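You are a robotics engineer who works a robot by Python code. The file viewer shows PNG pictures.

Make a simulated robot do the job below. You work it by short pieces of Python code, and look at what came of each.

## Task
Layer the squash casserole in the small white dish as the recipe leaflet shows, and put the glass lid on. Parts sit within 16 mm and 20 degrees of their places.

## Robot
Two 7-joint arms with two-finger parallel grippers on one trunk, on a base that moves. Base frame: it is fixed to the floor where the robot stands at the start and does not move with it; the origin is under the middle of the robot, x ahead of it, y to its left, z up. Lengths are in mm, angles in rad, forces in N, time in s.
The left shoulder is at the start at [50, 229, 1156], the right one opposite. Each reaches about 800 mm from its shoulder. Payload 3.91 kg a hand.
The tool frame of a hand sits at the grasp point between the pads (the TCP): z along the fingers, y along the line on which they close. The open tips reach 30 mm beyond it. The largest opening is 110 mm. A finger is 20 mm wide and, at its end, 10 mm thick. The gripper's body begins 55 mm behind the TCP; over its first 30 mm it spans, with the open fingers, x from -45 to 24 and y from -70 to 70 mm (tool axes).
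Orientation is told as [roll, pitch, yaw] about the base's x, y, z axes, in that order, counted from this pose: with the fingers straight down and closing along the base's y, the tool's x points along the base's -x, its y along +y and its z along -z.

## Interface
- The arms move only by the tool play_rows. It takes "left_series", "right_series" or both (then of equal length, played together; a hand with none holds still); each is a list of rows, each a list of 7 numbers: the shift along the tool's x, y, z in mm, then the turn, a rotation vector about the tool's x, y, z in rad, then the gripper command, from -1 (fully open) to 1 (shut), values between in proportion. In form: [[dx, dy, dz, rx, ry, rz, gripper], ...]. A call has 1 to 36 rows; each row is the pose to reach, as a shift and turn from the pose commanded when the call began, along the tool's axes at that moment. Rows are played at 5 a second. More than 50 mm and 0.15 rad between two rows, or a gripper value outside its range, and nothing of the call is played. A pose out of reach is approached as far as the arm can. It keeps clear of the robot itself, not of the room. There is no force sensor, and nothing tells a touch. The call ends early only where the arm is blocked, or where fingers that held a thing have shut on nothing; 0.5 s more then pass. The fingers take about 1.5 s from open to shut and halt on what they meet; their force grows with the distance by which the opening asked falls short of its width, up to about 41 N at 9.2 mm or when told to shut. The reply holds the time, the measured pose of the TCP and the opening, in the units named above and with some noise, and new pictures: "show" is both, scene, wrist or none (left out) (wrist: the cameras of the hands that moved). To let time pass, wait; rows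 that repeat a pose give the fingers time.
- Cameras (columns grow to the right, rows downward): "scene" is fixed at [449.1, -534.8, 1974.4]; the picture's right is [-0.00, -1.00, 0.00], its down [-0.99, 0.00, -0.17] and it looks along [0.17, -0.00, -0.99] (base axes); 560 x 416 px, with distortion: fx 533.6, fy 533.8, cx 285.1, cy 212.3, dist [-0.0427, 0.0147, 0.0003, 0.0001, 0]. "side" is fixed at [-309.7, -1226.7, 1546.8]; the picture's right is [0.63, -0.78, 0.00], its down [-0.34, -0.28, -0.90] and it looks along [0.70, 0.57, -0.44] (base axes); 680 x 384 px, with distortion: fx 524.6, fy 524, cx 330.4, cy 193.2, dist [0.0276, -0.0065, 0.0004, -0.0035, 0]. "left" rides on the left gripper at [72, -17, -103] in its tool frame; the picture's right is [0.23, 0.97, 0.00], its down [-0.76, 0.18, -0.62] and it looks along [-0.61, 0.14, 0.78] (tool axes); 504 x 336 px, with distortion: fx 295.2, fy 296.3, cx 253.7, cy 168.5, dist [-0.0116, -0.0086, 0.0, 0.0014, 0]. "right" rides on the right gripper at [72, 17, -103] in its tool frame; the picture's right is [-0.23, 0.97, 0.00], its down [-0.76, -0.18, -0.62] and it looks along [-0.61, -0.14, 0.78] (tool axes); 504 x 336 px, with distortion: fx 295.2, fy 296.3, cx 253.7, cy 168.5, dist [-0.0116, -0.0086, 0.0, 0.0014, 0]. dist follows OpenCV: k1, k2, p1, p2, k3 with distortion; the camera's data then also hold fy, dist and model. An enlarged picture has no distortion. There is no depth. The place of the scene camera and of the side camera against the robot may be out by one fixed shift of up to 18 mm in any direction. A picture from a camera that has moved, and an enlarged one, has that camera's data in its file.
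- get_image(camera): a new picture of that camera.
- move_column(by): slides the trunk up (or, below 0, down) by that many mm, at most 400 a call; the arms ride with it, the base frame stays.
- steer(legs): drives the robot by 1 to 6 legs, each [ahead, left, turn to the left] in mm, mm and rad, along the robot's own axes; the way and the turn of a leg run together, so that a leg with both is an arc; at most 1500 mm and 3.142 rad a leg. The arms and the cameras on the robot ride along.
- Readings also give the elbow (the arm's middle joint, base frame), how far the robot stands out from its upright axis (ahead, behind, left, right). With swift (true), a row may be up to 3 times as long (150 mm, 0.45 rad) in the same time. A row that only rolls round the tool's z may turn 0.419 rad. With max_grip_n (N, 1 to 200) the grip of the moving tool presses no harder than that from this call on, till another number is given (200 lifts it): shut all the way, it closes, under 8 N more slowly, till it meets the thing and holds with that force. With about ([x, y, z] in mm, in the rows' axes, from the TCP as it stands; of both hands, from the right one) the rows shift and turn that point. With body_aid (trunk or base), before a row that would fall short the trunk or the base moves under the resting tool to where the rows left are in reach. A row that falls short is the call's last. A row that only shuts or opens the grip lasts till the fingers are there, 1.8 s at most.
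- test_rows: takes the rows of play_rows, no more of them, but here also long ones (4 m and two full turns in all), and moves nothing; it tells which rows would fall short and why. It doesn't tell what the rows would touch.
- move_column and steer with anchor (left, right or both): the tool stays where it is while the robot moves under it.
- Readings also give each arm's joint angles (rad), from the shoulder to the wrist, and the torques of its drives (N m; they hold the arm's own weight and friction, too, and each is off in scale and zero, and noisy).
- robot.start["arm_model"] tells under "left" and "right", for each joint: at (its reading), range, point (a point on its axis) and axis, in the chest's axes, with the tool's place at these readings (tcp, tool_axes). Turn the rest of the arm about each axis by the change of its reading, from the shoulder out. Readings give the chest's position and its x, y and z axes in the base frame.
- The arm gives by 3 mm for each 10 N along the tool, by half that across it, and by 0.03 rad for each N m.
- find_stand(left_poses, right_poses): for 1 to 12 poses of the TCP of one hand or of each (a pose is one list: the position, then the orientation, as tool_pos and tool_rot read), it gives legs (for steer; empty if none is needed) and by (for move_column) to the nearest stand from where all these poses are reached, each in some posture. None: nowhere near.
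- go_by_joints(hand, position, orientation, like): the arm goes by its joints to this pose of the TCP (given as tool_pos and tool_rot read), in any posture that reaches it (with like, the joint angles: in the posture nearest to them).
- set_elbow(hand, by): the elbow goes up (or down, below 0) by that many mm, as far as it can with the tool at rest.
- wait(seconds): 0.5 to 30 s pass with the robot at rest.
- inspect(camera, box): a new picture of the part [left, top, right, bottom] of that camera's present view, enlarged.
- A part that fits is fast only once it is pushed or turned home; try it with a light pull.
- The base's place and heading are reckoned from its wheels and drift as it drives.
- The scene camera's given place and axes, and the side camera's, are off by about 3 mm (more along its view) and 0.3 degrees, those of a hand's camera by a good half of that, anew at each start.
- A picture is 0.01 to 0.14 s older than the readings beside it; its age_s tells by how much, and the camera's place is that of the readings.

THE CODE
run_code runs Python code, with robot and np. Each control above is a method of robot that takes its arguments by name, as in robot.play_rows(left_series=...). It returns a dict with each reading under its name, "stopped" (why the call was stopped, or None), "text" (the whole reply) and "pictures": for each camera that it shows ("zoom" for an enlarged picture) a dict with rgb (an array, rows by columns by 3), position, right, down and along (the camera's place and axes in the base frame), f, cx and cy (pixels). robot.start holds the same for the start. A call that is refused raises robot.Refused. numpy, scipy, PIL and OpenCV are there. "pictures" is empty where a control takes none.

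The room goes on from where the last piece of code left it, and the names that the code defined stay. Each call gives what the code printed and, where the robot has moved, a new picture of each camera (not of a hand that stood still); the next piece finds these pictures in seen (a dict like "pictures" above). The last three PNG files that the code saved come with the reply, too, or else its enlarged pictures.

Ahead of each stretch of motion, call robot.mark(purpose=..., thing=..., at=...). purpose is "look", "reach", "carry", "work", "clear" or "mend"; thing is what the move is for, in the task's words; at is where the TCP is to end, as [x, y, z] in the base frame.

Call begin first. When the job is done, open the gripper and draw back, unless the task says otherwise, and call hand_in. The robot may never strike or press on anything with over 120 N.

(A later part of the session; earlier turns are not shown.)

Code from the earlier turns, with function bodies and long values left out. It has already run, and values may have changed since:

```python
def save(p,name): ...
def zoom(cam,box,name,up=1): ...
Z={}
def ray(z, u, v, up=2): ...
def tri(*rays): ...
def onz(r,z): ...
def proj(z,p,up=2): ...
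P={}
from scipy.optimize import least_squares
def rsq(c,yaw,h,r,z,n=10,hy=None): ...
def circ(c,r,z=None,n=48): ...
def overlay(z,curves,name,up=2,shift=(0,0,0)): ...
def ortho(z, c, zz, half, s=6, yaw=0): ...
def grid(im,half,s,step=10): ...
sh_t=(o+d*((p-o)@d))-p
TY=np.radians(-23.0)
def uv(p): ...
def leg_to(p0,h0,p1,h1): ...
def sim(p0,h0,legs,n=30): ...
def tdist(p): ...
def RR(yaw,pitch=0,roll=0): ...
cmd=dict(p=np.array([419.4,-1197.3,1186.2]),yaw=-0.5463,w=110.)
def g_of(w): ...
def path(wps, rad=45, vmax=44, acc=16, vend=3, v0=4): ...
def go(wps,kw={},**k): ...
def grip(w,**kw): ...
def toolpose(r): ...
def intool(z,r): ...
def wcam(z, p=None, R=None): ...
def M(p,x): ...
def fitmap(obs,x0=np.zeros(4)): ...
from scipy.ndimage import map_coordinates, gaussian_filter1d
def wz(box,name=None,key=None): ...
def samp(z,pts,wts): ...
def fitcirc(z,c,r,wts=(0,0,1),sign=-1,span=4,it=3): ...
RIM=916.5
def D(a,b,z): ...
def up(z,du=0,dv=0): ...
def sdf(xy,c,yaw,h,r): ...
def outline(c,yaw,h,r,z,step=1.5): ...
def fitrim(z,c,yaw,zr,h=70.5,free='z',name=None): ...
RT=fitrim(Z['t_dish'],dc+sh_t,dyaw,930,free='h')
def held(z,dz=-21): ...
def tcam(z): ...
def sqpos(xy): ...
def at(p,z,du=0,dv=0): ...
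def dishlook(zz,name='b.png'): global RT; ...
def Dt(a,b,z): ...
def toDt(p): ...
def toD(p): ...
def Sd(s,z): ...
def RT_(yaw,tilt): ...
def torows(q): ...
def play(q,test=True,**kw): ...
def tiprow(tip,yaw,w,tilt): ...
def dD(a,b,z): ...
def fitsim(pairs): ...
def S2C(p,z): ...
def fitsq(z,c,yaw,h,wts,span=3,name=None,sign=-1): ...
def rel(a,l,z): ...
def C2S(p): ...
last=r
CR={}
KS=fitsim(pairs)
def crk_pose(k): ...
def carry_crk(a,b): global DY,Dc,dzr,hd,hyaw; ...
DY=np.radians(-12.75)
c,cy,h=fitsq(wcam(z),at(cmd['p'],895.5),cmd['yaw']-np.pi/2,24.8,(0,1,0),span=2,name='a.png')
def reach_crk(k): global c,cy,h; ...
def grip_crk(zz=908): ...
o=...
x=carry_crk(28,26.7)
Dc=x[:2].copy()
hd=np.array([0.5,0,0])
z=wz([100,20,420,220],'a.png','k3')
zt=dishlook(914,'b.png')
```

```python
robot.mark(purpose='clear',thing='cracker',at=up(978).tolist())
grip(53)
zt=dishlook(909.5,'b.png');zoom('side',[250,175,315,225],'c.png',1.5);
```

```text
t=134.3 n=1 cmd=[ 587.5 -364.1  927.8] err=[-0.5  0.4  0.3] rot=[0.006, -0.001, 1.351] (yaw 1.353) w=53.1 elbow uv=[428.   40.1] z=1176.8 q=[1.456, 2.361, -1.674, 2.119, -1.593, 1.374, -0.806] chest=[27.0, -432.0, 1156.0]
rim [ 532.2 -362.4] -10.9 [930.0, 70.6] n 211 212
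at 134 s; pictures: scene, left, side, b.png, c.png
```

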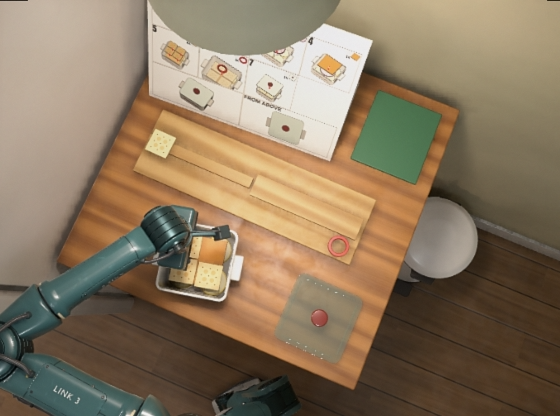

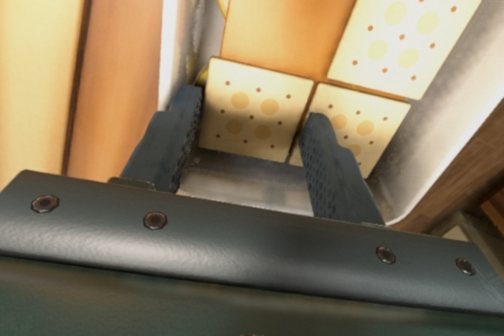

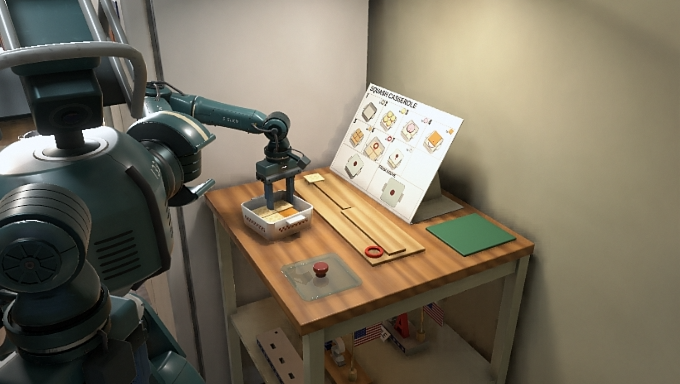

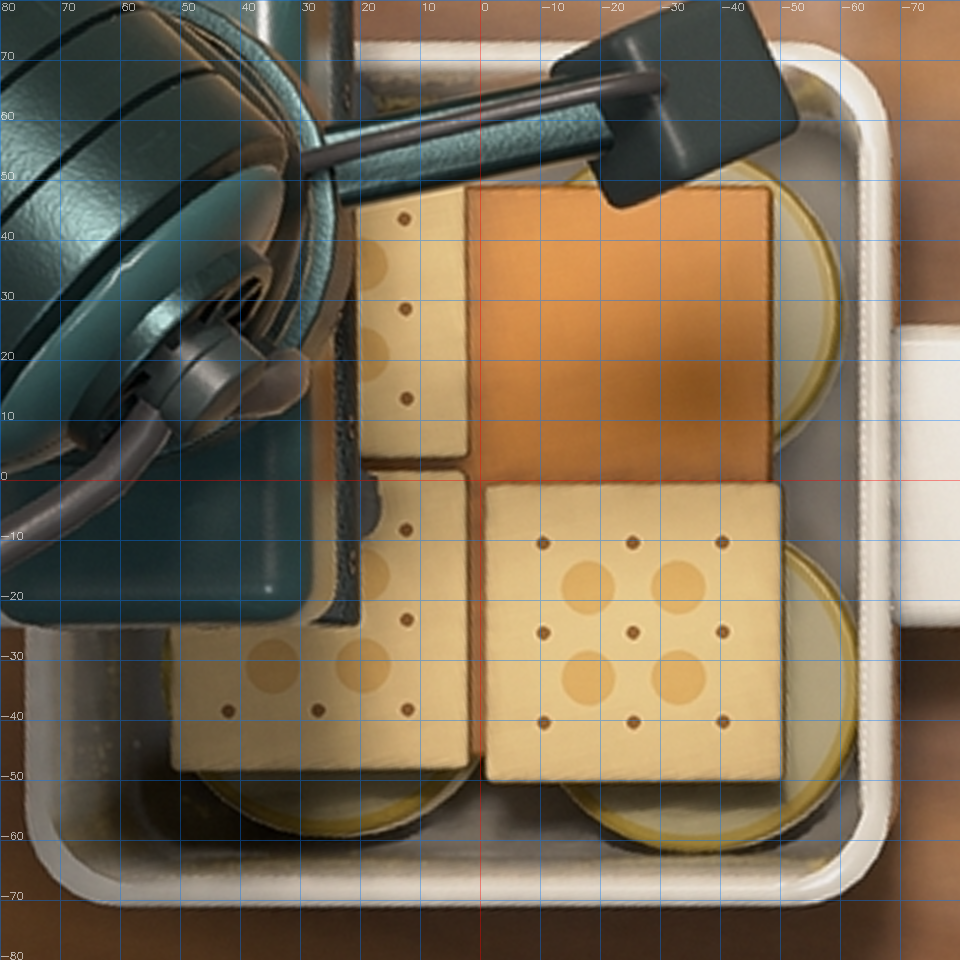

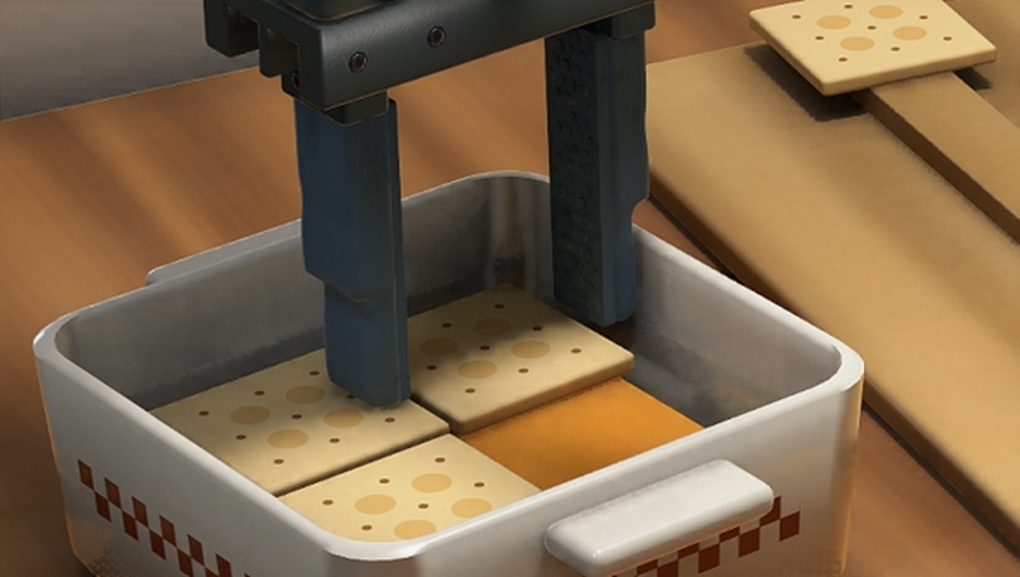

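```python
c,Y=crk_pose('c1')
zk=zoom('scene',[130,105,265,205],'zt.jpg',2);o=fitsq(zk,CR['c1'][0],CR['c1'][1],24.8,(0,1,0));assert np.linalg.norm(o[0]-CR['c1'][0])<1
robot.mark(purpose='reach',thing='cracker',at=at(c,908).tolist())
go([(dD(-3,0,985),cmd['yaw'],cmd['w']),(at(c,975,-15,0),Y,62),(at(c,928),Y,62)],rad=[30,40],vmax=42)
z=wz([140,30,370,190]);c0=c.copy();c,cy,h=fitsq(wcam(z),c,Y-np.pi/2,24.8,(0,1,0),span=4,name='a.png');print(c-cmd['p'],np.degrees(Y)-90)
zt=dishlook(909.5)
for a,b in((-23.5,27),(-25.5,-25.5),(28.5,27)): o=fitsq(zt,Dt(a,b,909.5),RT[2],24.7,(0,1,0),span=1.5);print(toDt(o[0]))
```

```text
sq [ 780.4 -273.1] -25.1 24.71 238 238
t=137.0 n=11 cmd=[ 806.7 -306.1  928. ] err=[ 0.6 -0.7  1.2] rot=[-0.002, 0.002, 1.103] (yaw 1.097) w=61.8 elbow uv=[568.5 -10.5] z=1159.6 q=[1.482, 1.88, -1.686, 0.986, -1.433, 1.417, -1.716] chest=[27.2, -432.0, 1156.2]
sq [ 807.8 -304.4] -27.59 24.73 238 238
[  1.1   1.7 -46.6] -27.159068778878705
rim [ 532.2 -362.5] -10.88 [930.0, 70.6] n 293 294
sq [ 514.3 -331.6] -10.42 24.67 237 237
[-23.4  26.9]
sq [ 502.3 -382.7] -10.65 24.61 238 238
[-25.5 -25.5]
sq [ 564.9 -341.2] -10.17 24.51 227 227
[28.2 27. ]
at 137 s; pictures: scene, left, side, a.png, b.png
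```

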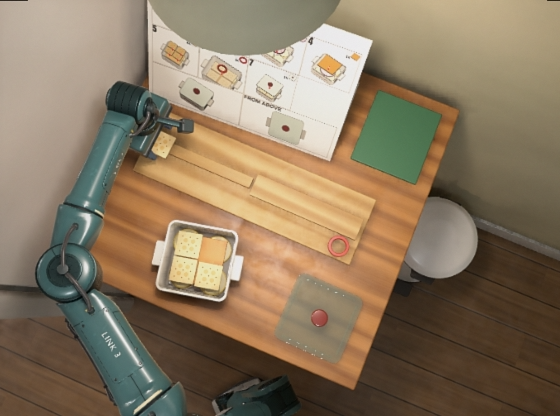

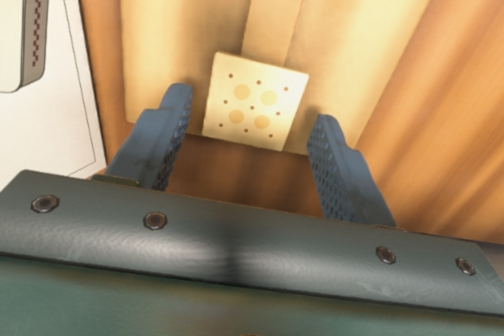

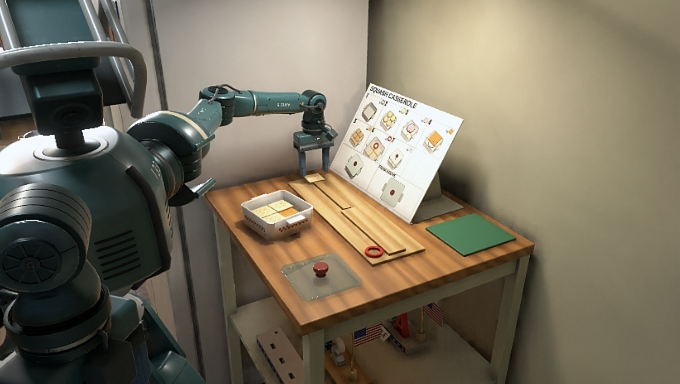

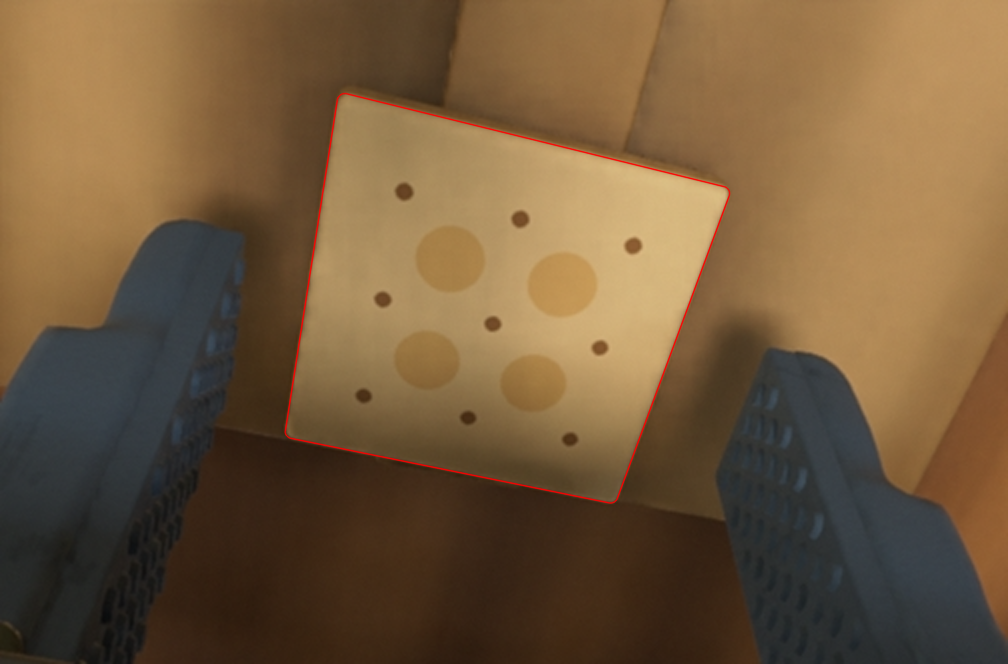

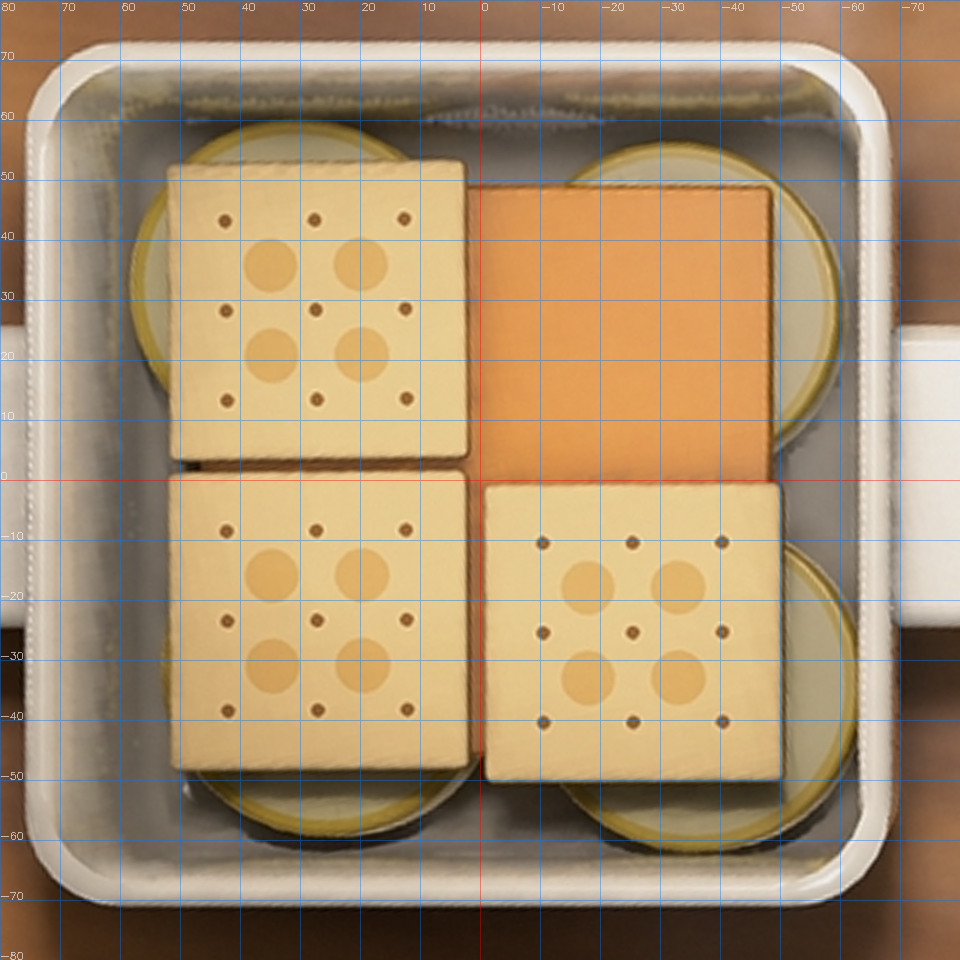

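```python
grip_crk(908.2)
x=carry_crk(26.5,-26)
assert np.linalg.norm(x[:2]-Dc)<4
Dc=(x[:2]+Dc)/2;hd=np.array([0.5,0,0])
go([(D(26.4,-26.2,927.4)-hd,DY+np.pi/2,45)],vmax=12,acc=6)
z=wz([100,20,420,220],'a.png','k4');zt=dishlook(914,'b.png');zoom('side',[255,175,320,225],'c.png',1.5);
```

```text
t=138.1 n=3 cmd=[ 807.8 -304.4  908.2] err=[ 0.9 -0.4  0.3] rot=[-0.002, 0.0, 1.093] (yaw 1.089) w=59.0 elbow uv=[575.3 -13. ] z=1159.6 q=[1.485, 1.861, -1.77, 0.956, -1.384, 1.354, -1.747] chest=[27.2, -432.0, 1156.2]
t=139.5 n=1 cmd=[ 807.8 -304.4  908.2] err=[ 0.9 -0.5  0.3] rot=[-0.002, 0.0, 1.093] (yaw 1.089) w=49.5 elbow uv=[575.3 -13. ] z=1159.6 q=[1.485, 1.861, -1.77, 0.958, -1.384, 1.354, -1.745] chest=[27.2, -432.0, 1156.2]
sq [ 807.9 -305.2] -27.48 24.73 210 234
[  0.   -0.8 -26.8]
t=142.4 n=12 cmd=[ 575.1 -415.2  955. ] err=[ 1.8 -0.3  0.6] rot=[0.002, -0.004, 1.347] (yaw 1.348) w=49.5 elbow uv=[463.1  36.4] z=1180.7 q=[1.44, 2.246, -1.56, 2.182, -1.555, 1.452, -0.63] chest=[27.0, -431.2, 1158.6]
rim [ 554.  -385.6] -13.08 [914.86, 70.6] n 124 142
sq [ 575.5 -416.9] -12.92 24.55 128 162
held [  0.4  -1.7 -26. ] was [ 555. -384.] -12.75
t=143.4 n=4 cmd=[ 574.  -416.2  927.4] err=[ 0.  -2.1  0.5] rot=[0.002, -0.004, 1.347] (yaw 1.348) w=49.5 elbow uv=[472.1  30.5] z=1179.3 q=[1.429, 2.225, -1.644, 2.18, -1.606, 1.374, -0.611] chest=[27.5, -430.9, 1155.8]
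rim [ 532.2 -362.5] -10.89 [930.0, 70.6] n 198 203
at 143 s; pictures: scene, left, side, a.png, b.png, c.png
```

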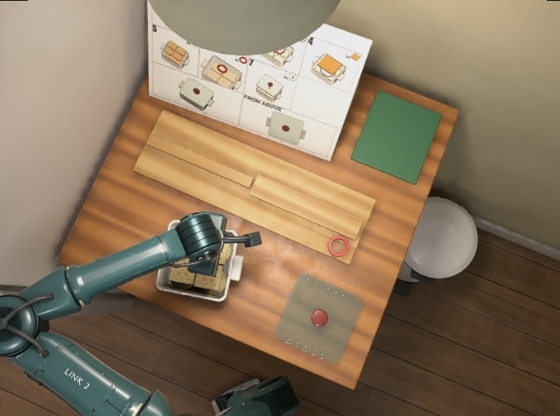

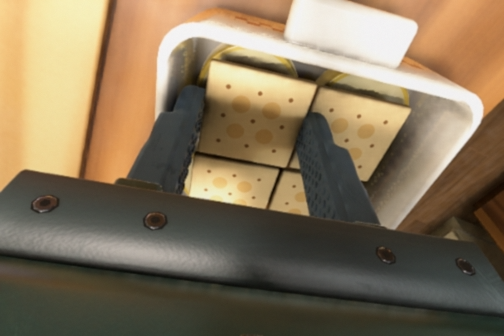

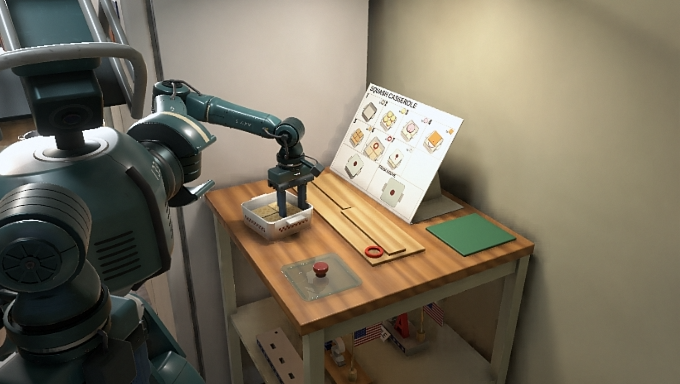

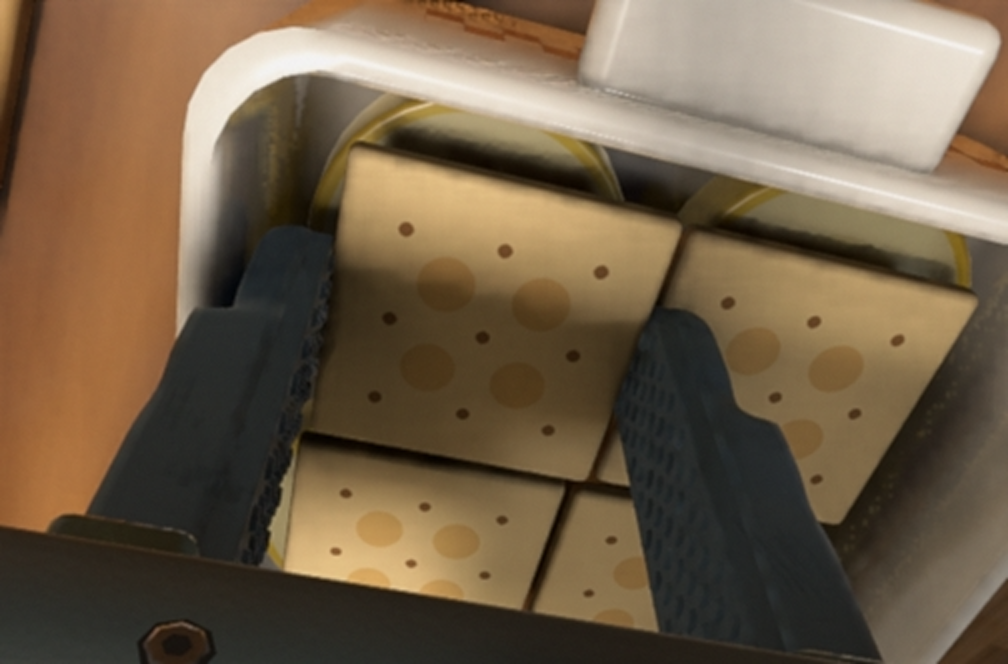

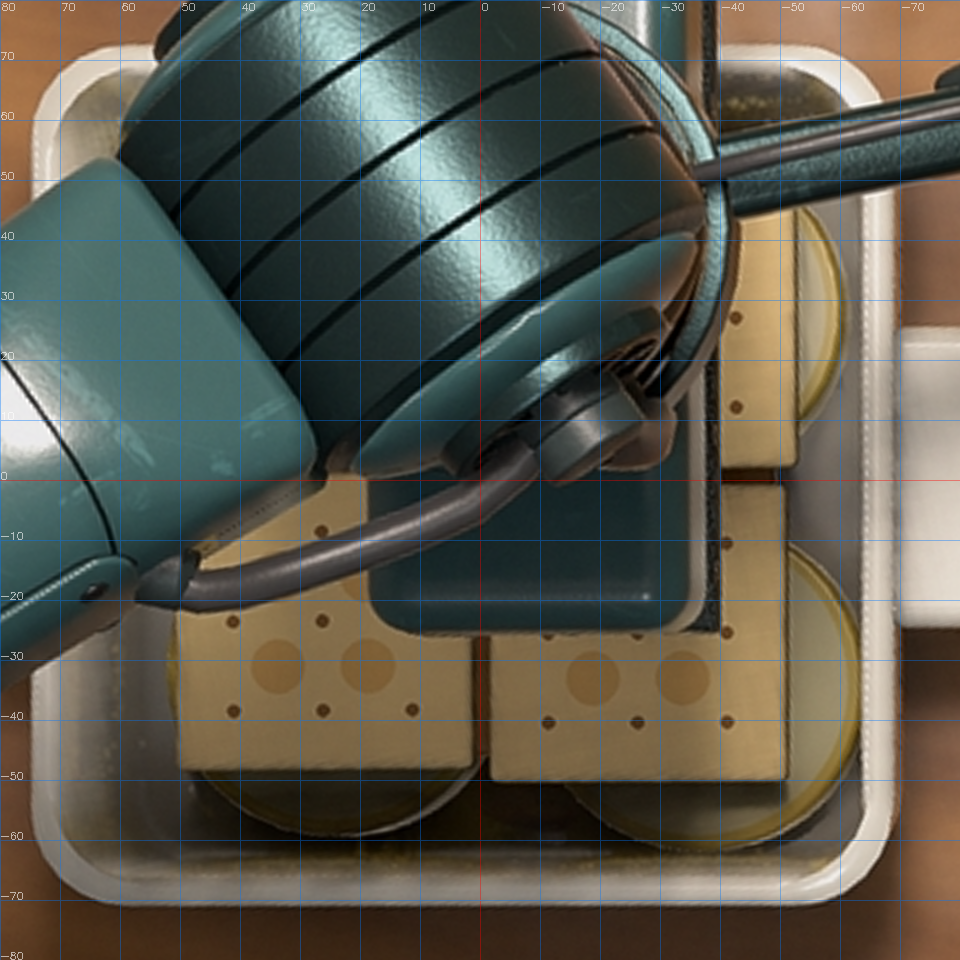

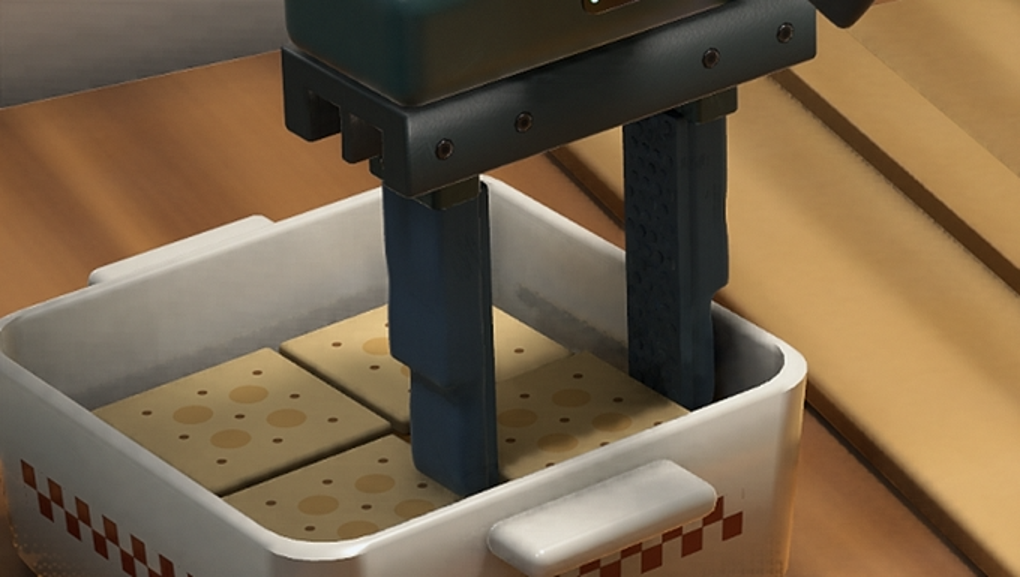

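```python
robot.mark(purpose='clear',thing='cracker',at=up(978).tolist())
grip(53.5)
z=wz([140,30,370,210]);o=fitsq(wcam(z),at(cmd['p'],895.5),cmd['yaw']-np.pi/2,24.8,(0,1,0),span=2.5);print(toD(o[0]));assert abs(o[2]-24.7)<0.5
zb=zoom('scene',[300,215,380,275],'zt.jpg',2)
RG,RRG,n=fitcirc(zb,at(P['ring']+sh_t,889.5),21.3,wts=(1,-1,0),span=2);print(RG,RRG,n);assert n>90
RGc=S2C(RG,876);YR=np.radians(152)
robot.mark(purpose='reach',thing='pepper ring',at=at(RGc,902).tolist())
go([(dD(-2,0,982),cmd['yaw'],53.5),(at(RGc,972,-10,15),YR,56),(at(RGc,922),YR,56)],rad=[30,40],vmax=42)
z=wz([140,30,370,190]);c,r_,n=fitcirc(wcam(z),RGc,RRG,wts=(1,-1.3,0),span=4);print(c-cmd['p'],r_,n)
overlay(wcam(z),[circ(c,r_)],'a.png')
zt=dishlook(909.5)
for a,b in((-23.5,27),(-25.5,-25.5),(28.5,27),(27,-27.7)): o=fitsq(zt,Dt(a,b,909.5),RT[2],24.7,(0,1,0),span=1.5);print(toDt(o[0]))
```

```text
t=144.0 n=1 cmd=[ 574.  -416.2  927.4] err=[ 0.  -1.8  0.7] rot=[0.002, 0.005, 1.348] (yaw 1.348) w=53.1 elbow uv=[465.2  33.1] z=1177.9 q=[1.433, 2.232, -1.646, 2.178, -1.6, 1.368, -0.618] chest=[27.5, -430.9, 1155.7]
sq [ 574.5 -416.8] -12.5 24.89 179 198
[ 26.5 -26.8]
[ 563.  -643.6  889.5] 21.74 120
t=147.6 n=16 cmd=[ 577.  -667.6  922. ] err=[1.5 0.1 0. ] rot=[-0.002, -0.004, 2.654] (yaw 2.653) w=56.1 elbow uv=[ 666.8 -117.9] z=1138.3 q=[1.278, 1.391, -1.379, 1.768, -1.637, 1.491, 1.115] chest=[28.1, -432.6, 1157.4]
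[ -2.4  -0.2 -46. ] 21.82 88
rim [ 532.2 -362.6] -10.89 [930.0, 70.6] n 77 78
sq [ 514.1 -331.2] -10.4 25.08 113 156
[-23.7  27.4]
sq [ 501.5 -382.6] -10.62 24.72 239 239
[-26.4 -25.4]
sq [ 566.1 -341.1] -11.46 25.25 101 169
[29.2 27.5]
sq [ 553.2 -394.8] -10.55 24.47 133 134
[ 26.7 -27.7]
at 148 s; pictures: scene, left, side, a.png, b.png
```

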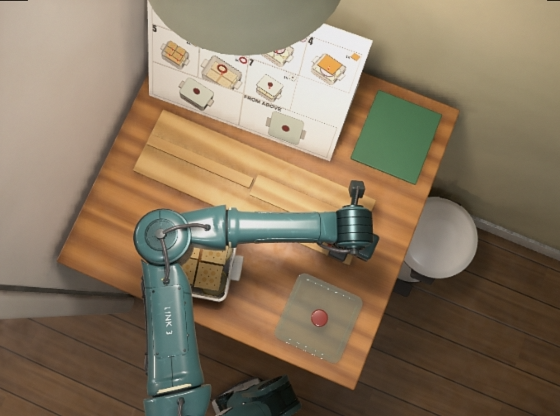

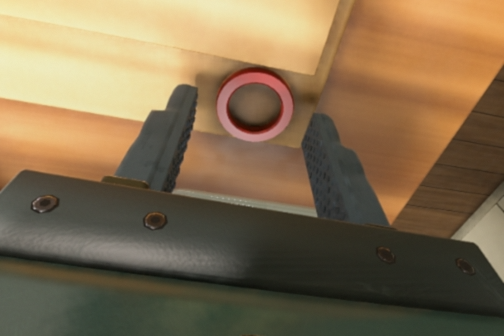

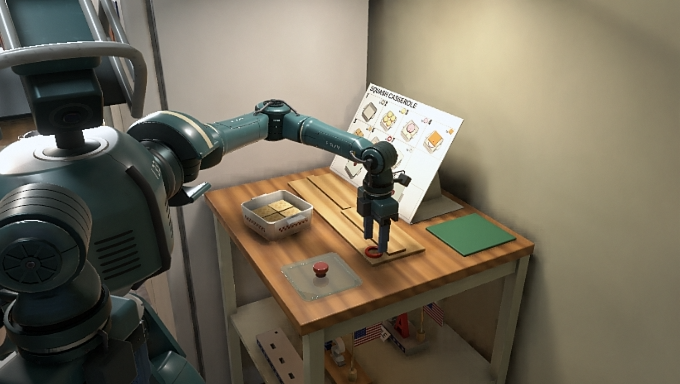

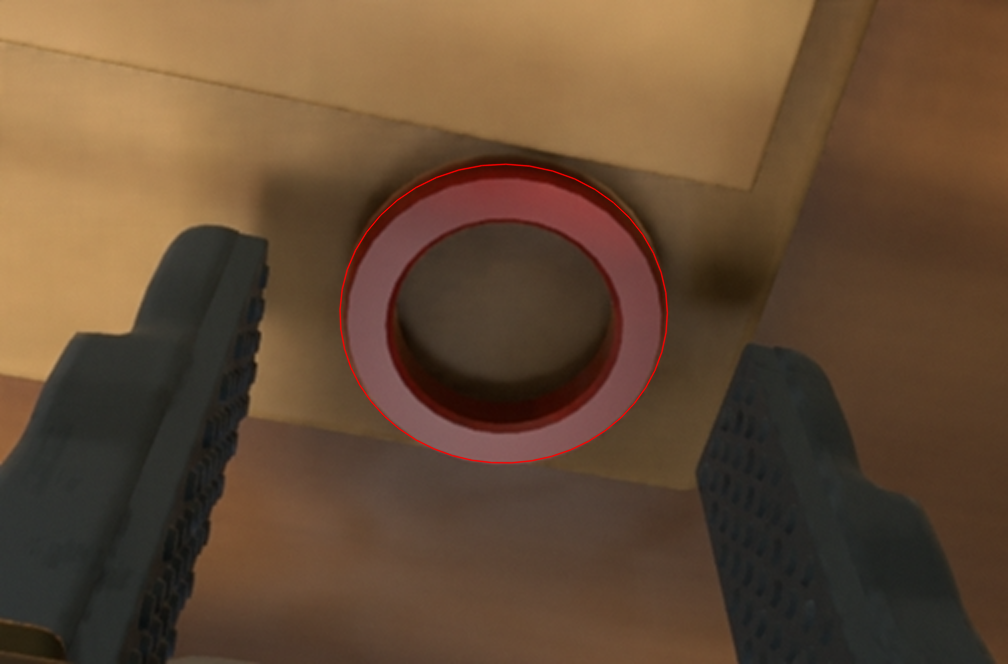

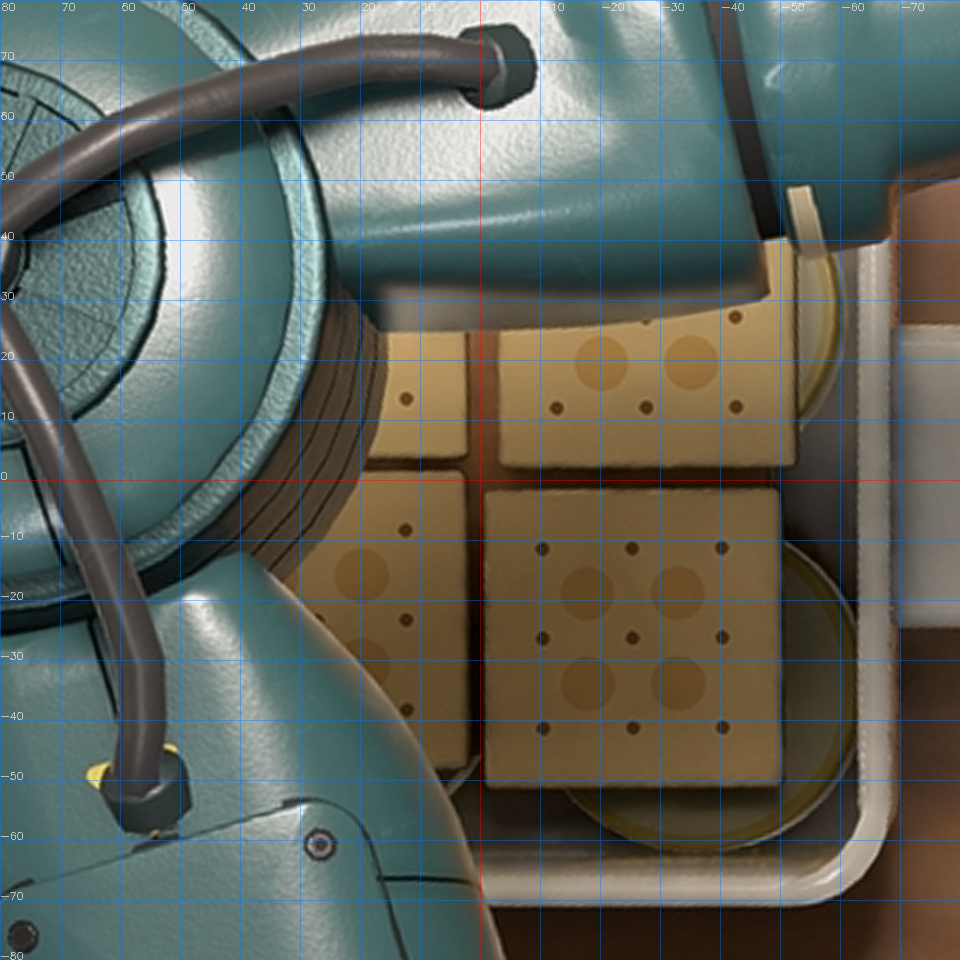

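```python
go([(at(c,901.5),YR,54)])
grip(38);assert 41<last['left_grip_width']<45
z=wz([140,30,370,210]);o=fitcirc(wcam(z),c,RRG,wts=(1,-1.3,0),span=3);hd=o[0]-cmd['p'];print(hd,o)
zoom('side',[340,215,410,270],'b.png',1.5)
robot.mark(purpose='carry',thing='pepper ring',at=D(0,0,929).tolist())
YD=np.radians(160);hd[2]=0
go([(up(980),YR,38),(D(0.5,0,980)-hd,YD,38),(D(0.5,0,942)-hd,YD,38)],rad=[40,22],vmax=40,acc=14)
z=wz([140,30,370,210],'a.png');o=fitcirc(wcam(z),cmd['p']+[0,0,-25.5],RRG,wts=(1,-1.3,0),span=3);print(o[0]-cmd['p'],o)
z=wz([0,0,504,290]);x=fitrim(wcam(z),Dc,DY,RIM-1.5,h=70.6,free='z',name='a.png')
zoom('side',[245,175,315,228],'c.png',1.5);
```

```text
t=148.4 n=3 cmd=[ 574.6 -667.8  901.5] err=[ 1.8 -0.3  0.6] rot=[-0.002, -0.004, 2.652] (yaw 2.653) w=53.3 elbow uv=[ 668.3 -117.6] z=1136.0 q=[1.239, 1.382, -1.396, 1.765, -1.658, 1.438, 1.121] chest=[28.1, -432.5, 1157.4]
t=149.6 n=1 cmd=[ 574.6 -667.8  901.5] err=[ 1.7 -0.8  0.7] rot=[0.004, -0.002, 2.651] (yaw 2.653) w=41.9 elbow uv=[ 665.3 -118.5] z=1135.2 q=[1.239, 1.386, -1.396, 1.766, -1.658, 1.431, 1.121] chest=[28.0, -432.5, 1157.4]
[  0.2   0.6 -25.5] (array([ 574.8, -667.2,  876. ]), np.float64(21.86), 88)
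t=152.7 n=13 cmd=[ 554.8 -385.5  942. ] err=[-0.2  0.7 -0.5] rot=[0.001, 0.0, 2.793] (yaw 2.793) w=41.3 elbow uv=[423.7  38.8] z=1180.6 q=[1.452, 2.377, -1.628, 2.26, -1.593, 1.407, 0.764] chest=[28.0, -432.5, 1157.8]
[  0.4   0.2 -25.5] (array([ 555.2, -385.3,  916.5]), np.float64(22.03), 65)
rim [ 554.5 -383.2] -13.16 [915.37, 70.6] n 68 68
at 153 s; pictures: scene, left, side, b.png, a.png, c.png
```

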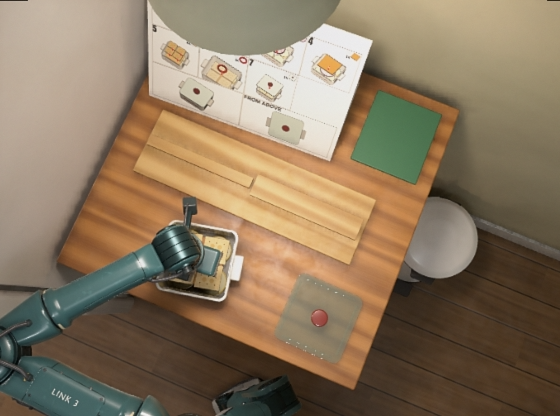

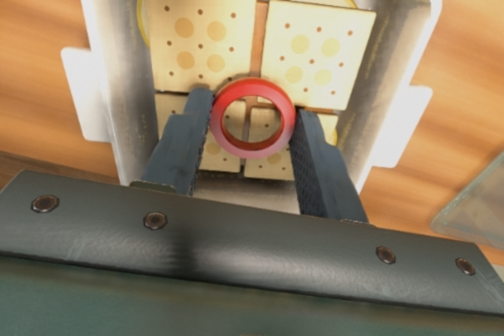

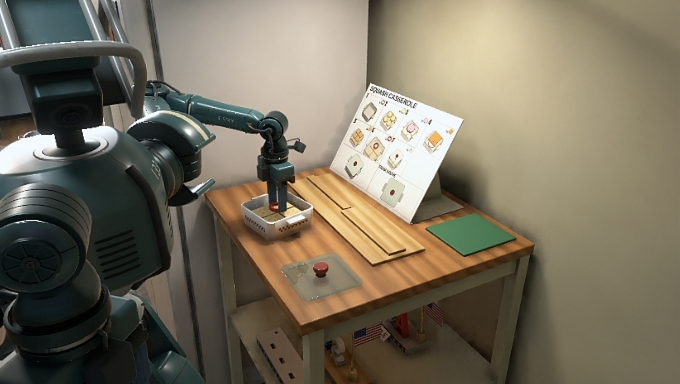

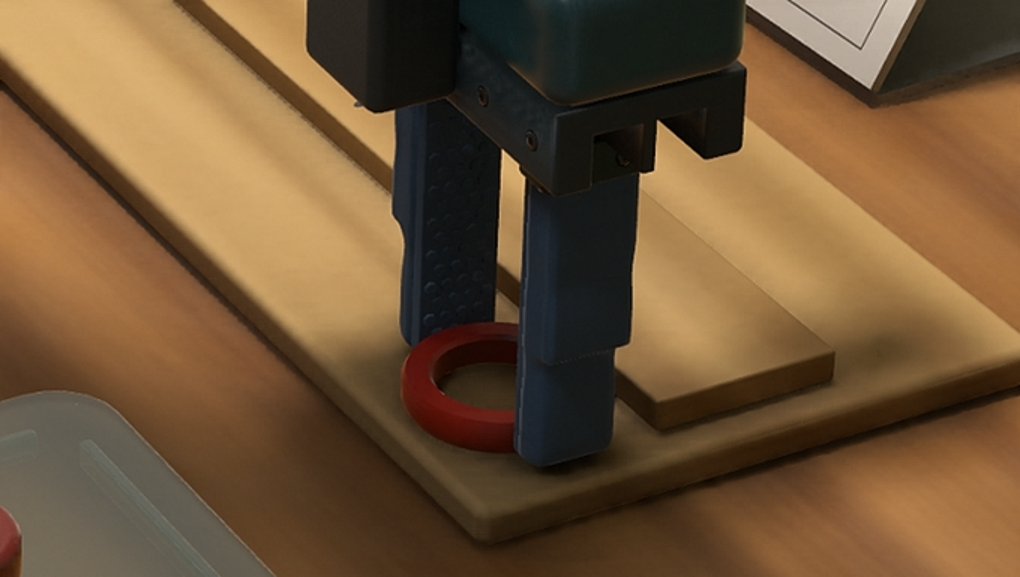

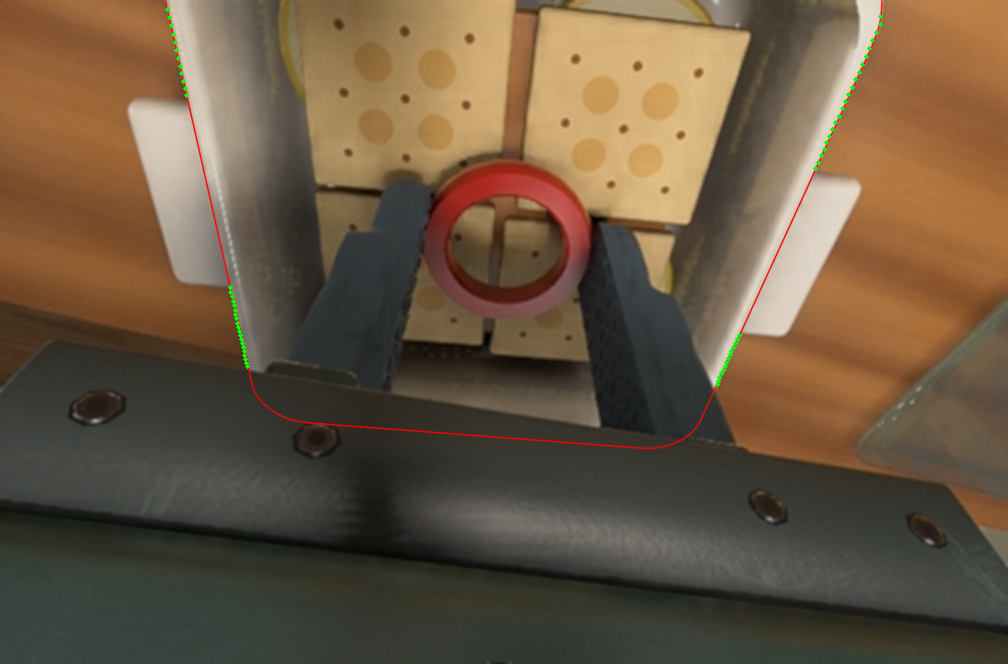

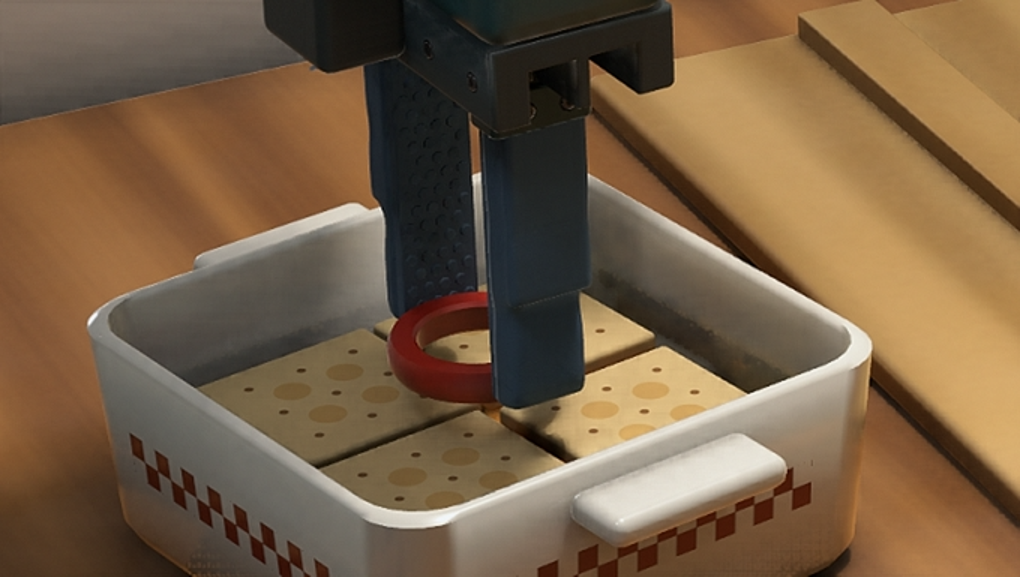

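```python
Dc=np.array([554.5,-383.5])
go([(D(0.3,0,929.6)-hd,YD,38)],vmax=8,acc=6)
robot.mark(purpose='clear',thing='pepper ring',at=up(980).tolist())
grip(49)
z=wz([140,30,370,210],'a.png');o=fitcirc(wcam(z),cmd['p']+[0,0,-25.5],RRG,wts=(1,-1.3,0),span=3);print(o[0]-cmd['p'],o)
def fitlid(z,c,yaw,zz,h=71.3,name=None,sign=1,wts=(1,-1,0),span=3):
    x=np.array([c[0],c[1],yaw,h],float)
    for sp in(span,2,1.5):
        p,n=outline(x,x[2],x[3],15,zz);t=np.arange(-sp,sp,0.1);pts=p[:,None]+n[:,None]*t[None,:,None]
        B=samp(z,pts,wts);ok=~np.isnan(B).any(1);B=B[ok];pts=pts[ok]
        g=sign*gaussian_filter1d(B,3,axis=1,order=1);j=g.argmax(1);E=pts[np.arange(len(j)),j][g.max(1)>0.4*np.median(g.max(1))]
        s=least_squares(lambda v:sdf(E[:,:2],v,v[2],v[3],15),x,loss='cauchy',f_scale=0.3,x_scale=[1,1,0.01,1]);x=s.x
    if name: overlay(z,[rsq(x,x[2],x[3],15,zz)],name)
    print('lid',x[:2],round(np.degrees(x[2]),2),round(x[3],2),(abs(s.fun)<0.5).sum(),len(E));return x
zl=zoom('scene',[265,265,375,370],'zt.jpg',2)
LD=fitlid(zl,P['knob']+sh_t,TY-0.015,882,name='b.png')
print(fitcirc(zl,P['knob']+sh_t-[0,0,2],16.7,wts=(1,-1,0),span=2))
k=P['knob']-sh_t
overlay(Z['s_lid'],[rsq(k,LD[2],LD[3],15,881),circ(k,16.7,903.5),circ(k,16.7,893),rsq(k,LD[2],63.5,1,871.3)],'c.png');
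```

```text
t=153.7 n=3 cmd=[ 554.6 -384.2  929.6] err=[-0.6 -0.7 -0.2] rot=[-0.001, 0.0, 2.793] (yaw 2.793) w=41.3 elbow uv=[424.3  38.4] z=1177.6 q=[1.449, 2.372, -1.672, 2.255, -1.621, 1.368, 0.766] chest=[27.9, -432.5, 1157.9]
t=154.3 n=1 cmd=[ 554.6 -384.2  929.6] err=[-0.7 -0.8 -0.4] rot=[-0.001, 0.0, 2.793] (yaw 2.793) w=48.6 elbow uv=[425.  41.] z=1174.2 q=[1.468, 2.372, -1.679, 2.257, -1.628, 1.382, 0.766] chest=[28.0, -432.4, 1157.9]
[  0.4   0.4 -25.5] (array([ 554.9, -383.8,  904.1]), np.float64(22.0), 68)
lid [ 419.5 -602. ] -23.89 71.49 360 365
(array([ 419.7, -601.9,  903.2]), np.float64(16.78), 120)
at 154 s; pictures: scene, left, side, a.png, b.png, c.png
```

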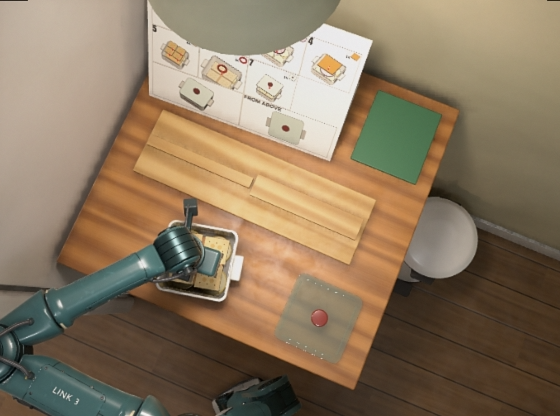

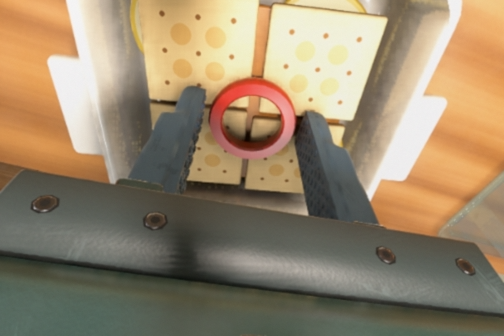

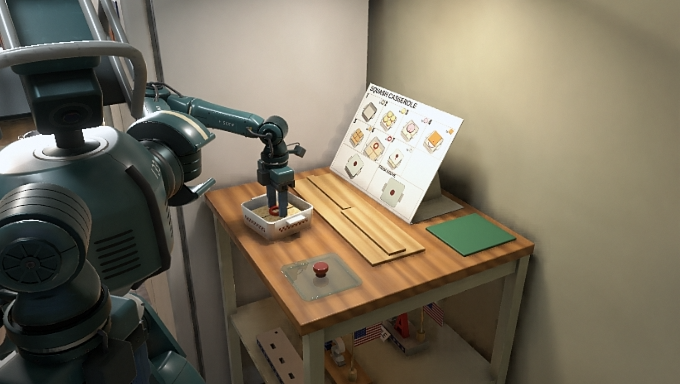

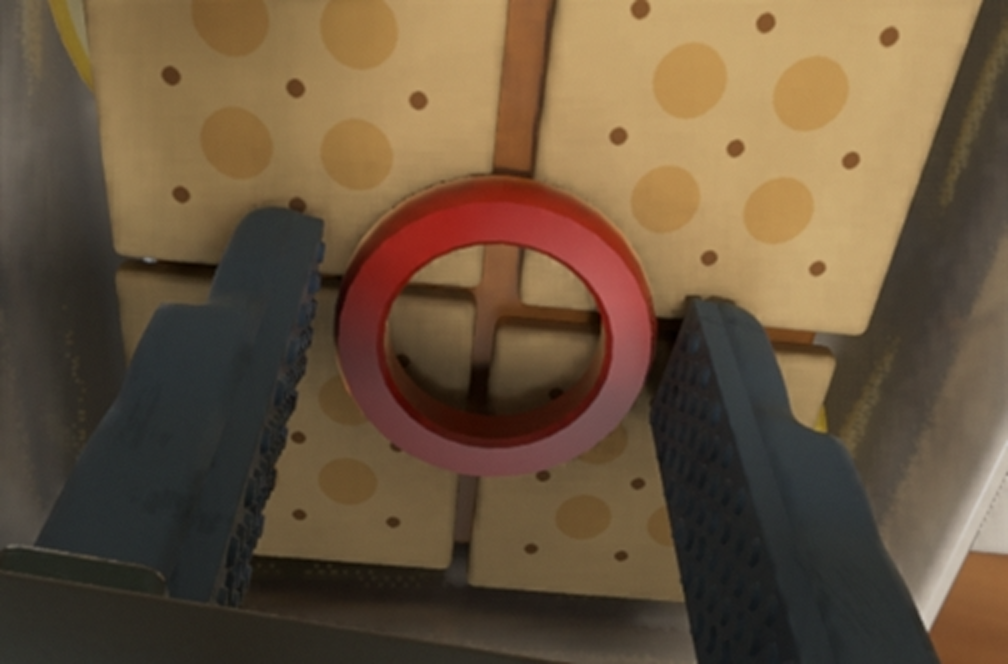

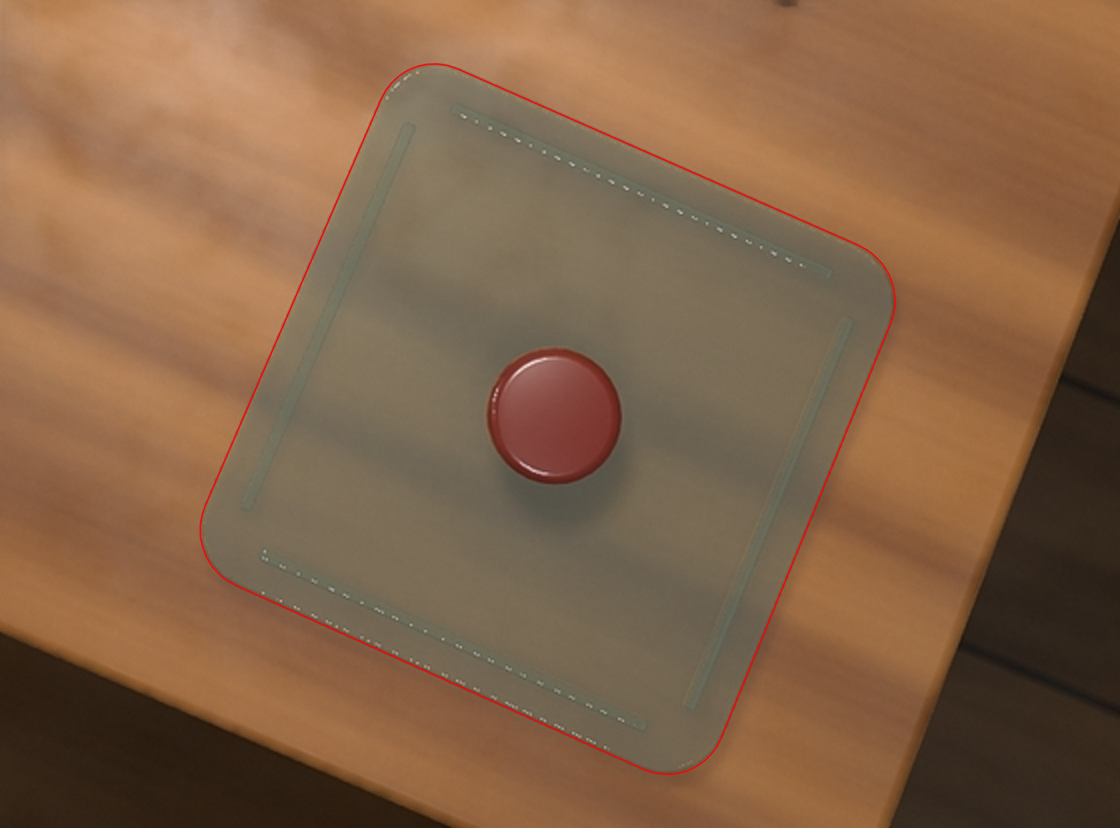

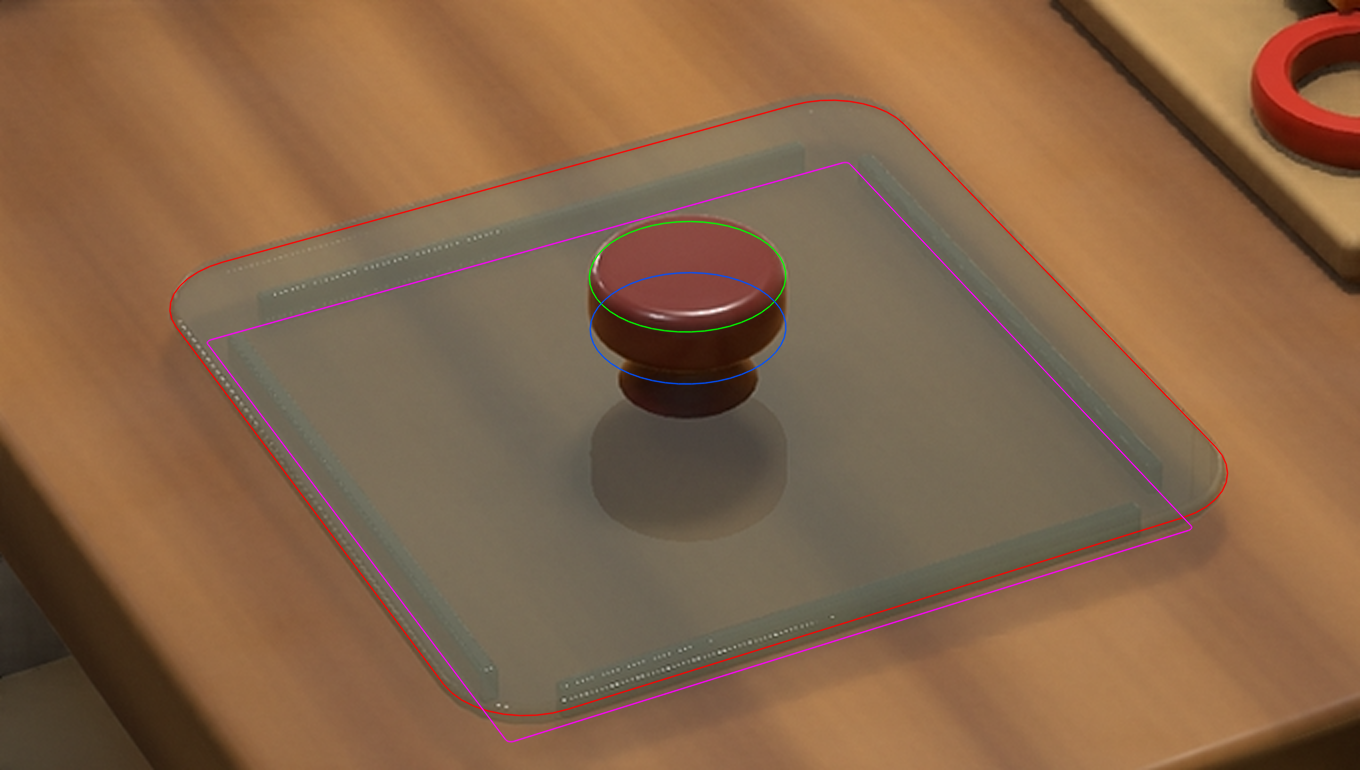

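```python
KN=S2C(LD,892)+[-2,0.5,0];YL=LD[2]+np.angle(KS[0])+np.pi
robot.mark(purpose='reach',thing='glass lid',at=at(KN,907).tolist())
go([(up(984),YD,49),(at(KN,978,0,15),YL,49),(at(KN,936),YL,49)],rad=[30,38],vmax=42)
z=wz([140,30,370,190]);c,r_,n=fitcirc(wcam(z),at(KN,890.5),16.8,wts=(1,-1.3,0),span=4);print(c-cmd['p'],r_,n)
overlay(wcam(z),[circ(c,r_)],'a.png')
z=wz([0,0,504,290]);fitlid(wcam(z),c,YL-np.pi,869)
zt=dishlook(917.5);zoom('side',[240,182,315,232],'c.png',2);
```

```text
t=156.9 n=11 cmd=[ 433.3 -620.6  936. ] err=[ 0.4 -1.4 -0.4] rot=[0.003, 0.004, 2.692] (yaw 2.689) w=48.6 elbow uv=[ 659.2 -103. ] z=1146.1 q=[1.285, 1.452, -1.389, 2.318, -1.669, 1.517, 1.646] chest=[27.5, -431.2, 1156.2]
[ -0.8   1.4 -45.5] 17.71 48
lid [ 431.1 -618.5] -26.22 71.33 180 193
rim [ 532.2 -362.5] -10.86 [930.0, 70.6] n 144 146
at 157 s; pictures: scene, left, side, a.png, b.png, c.png
```

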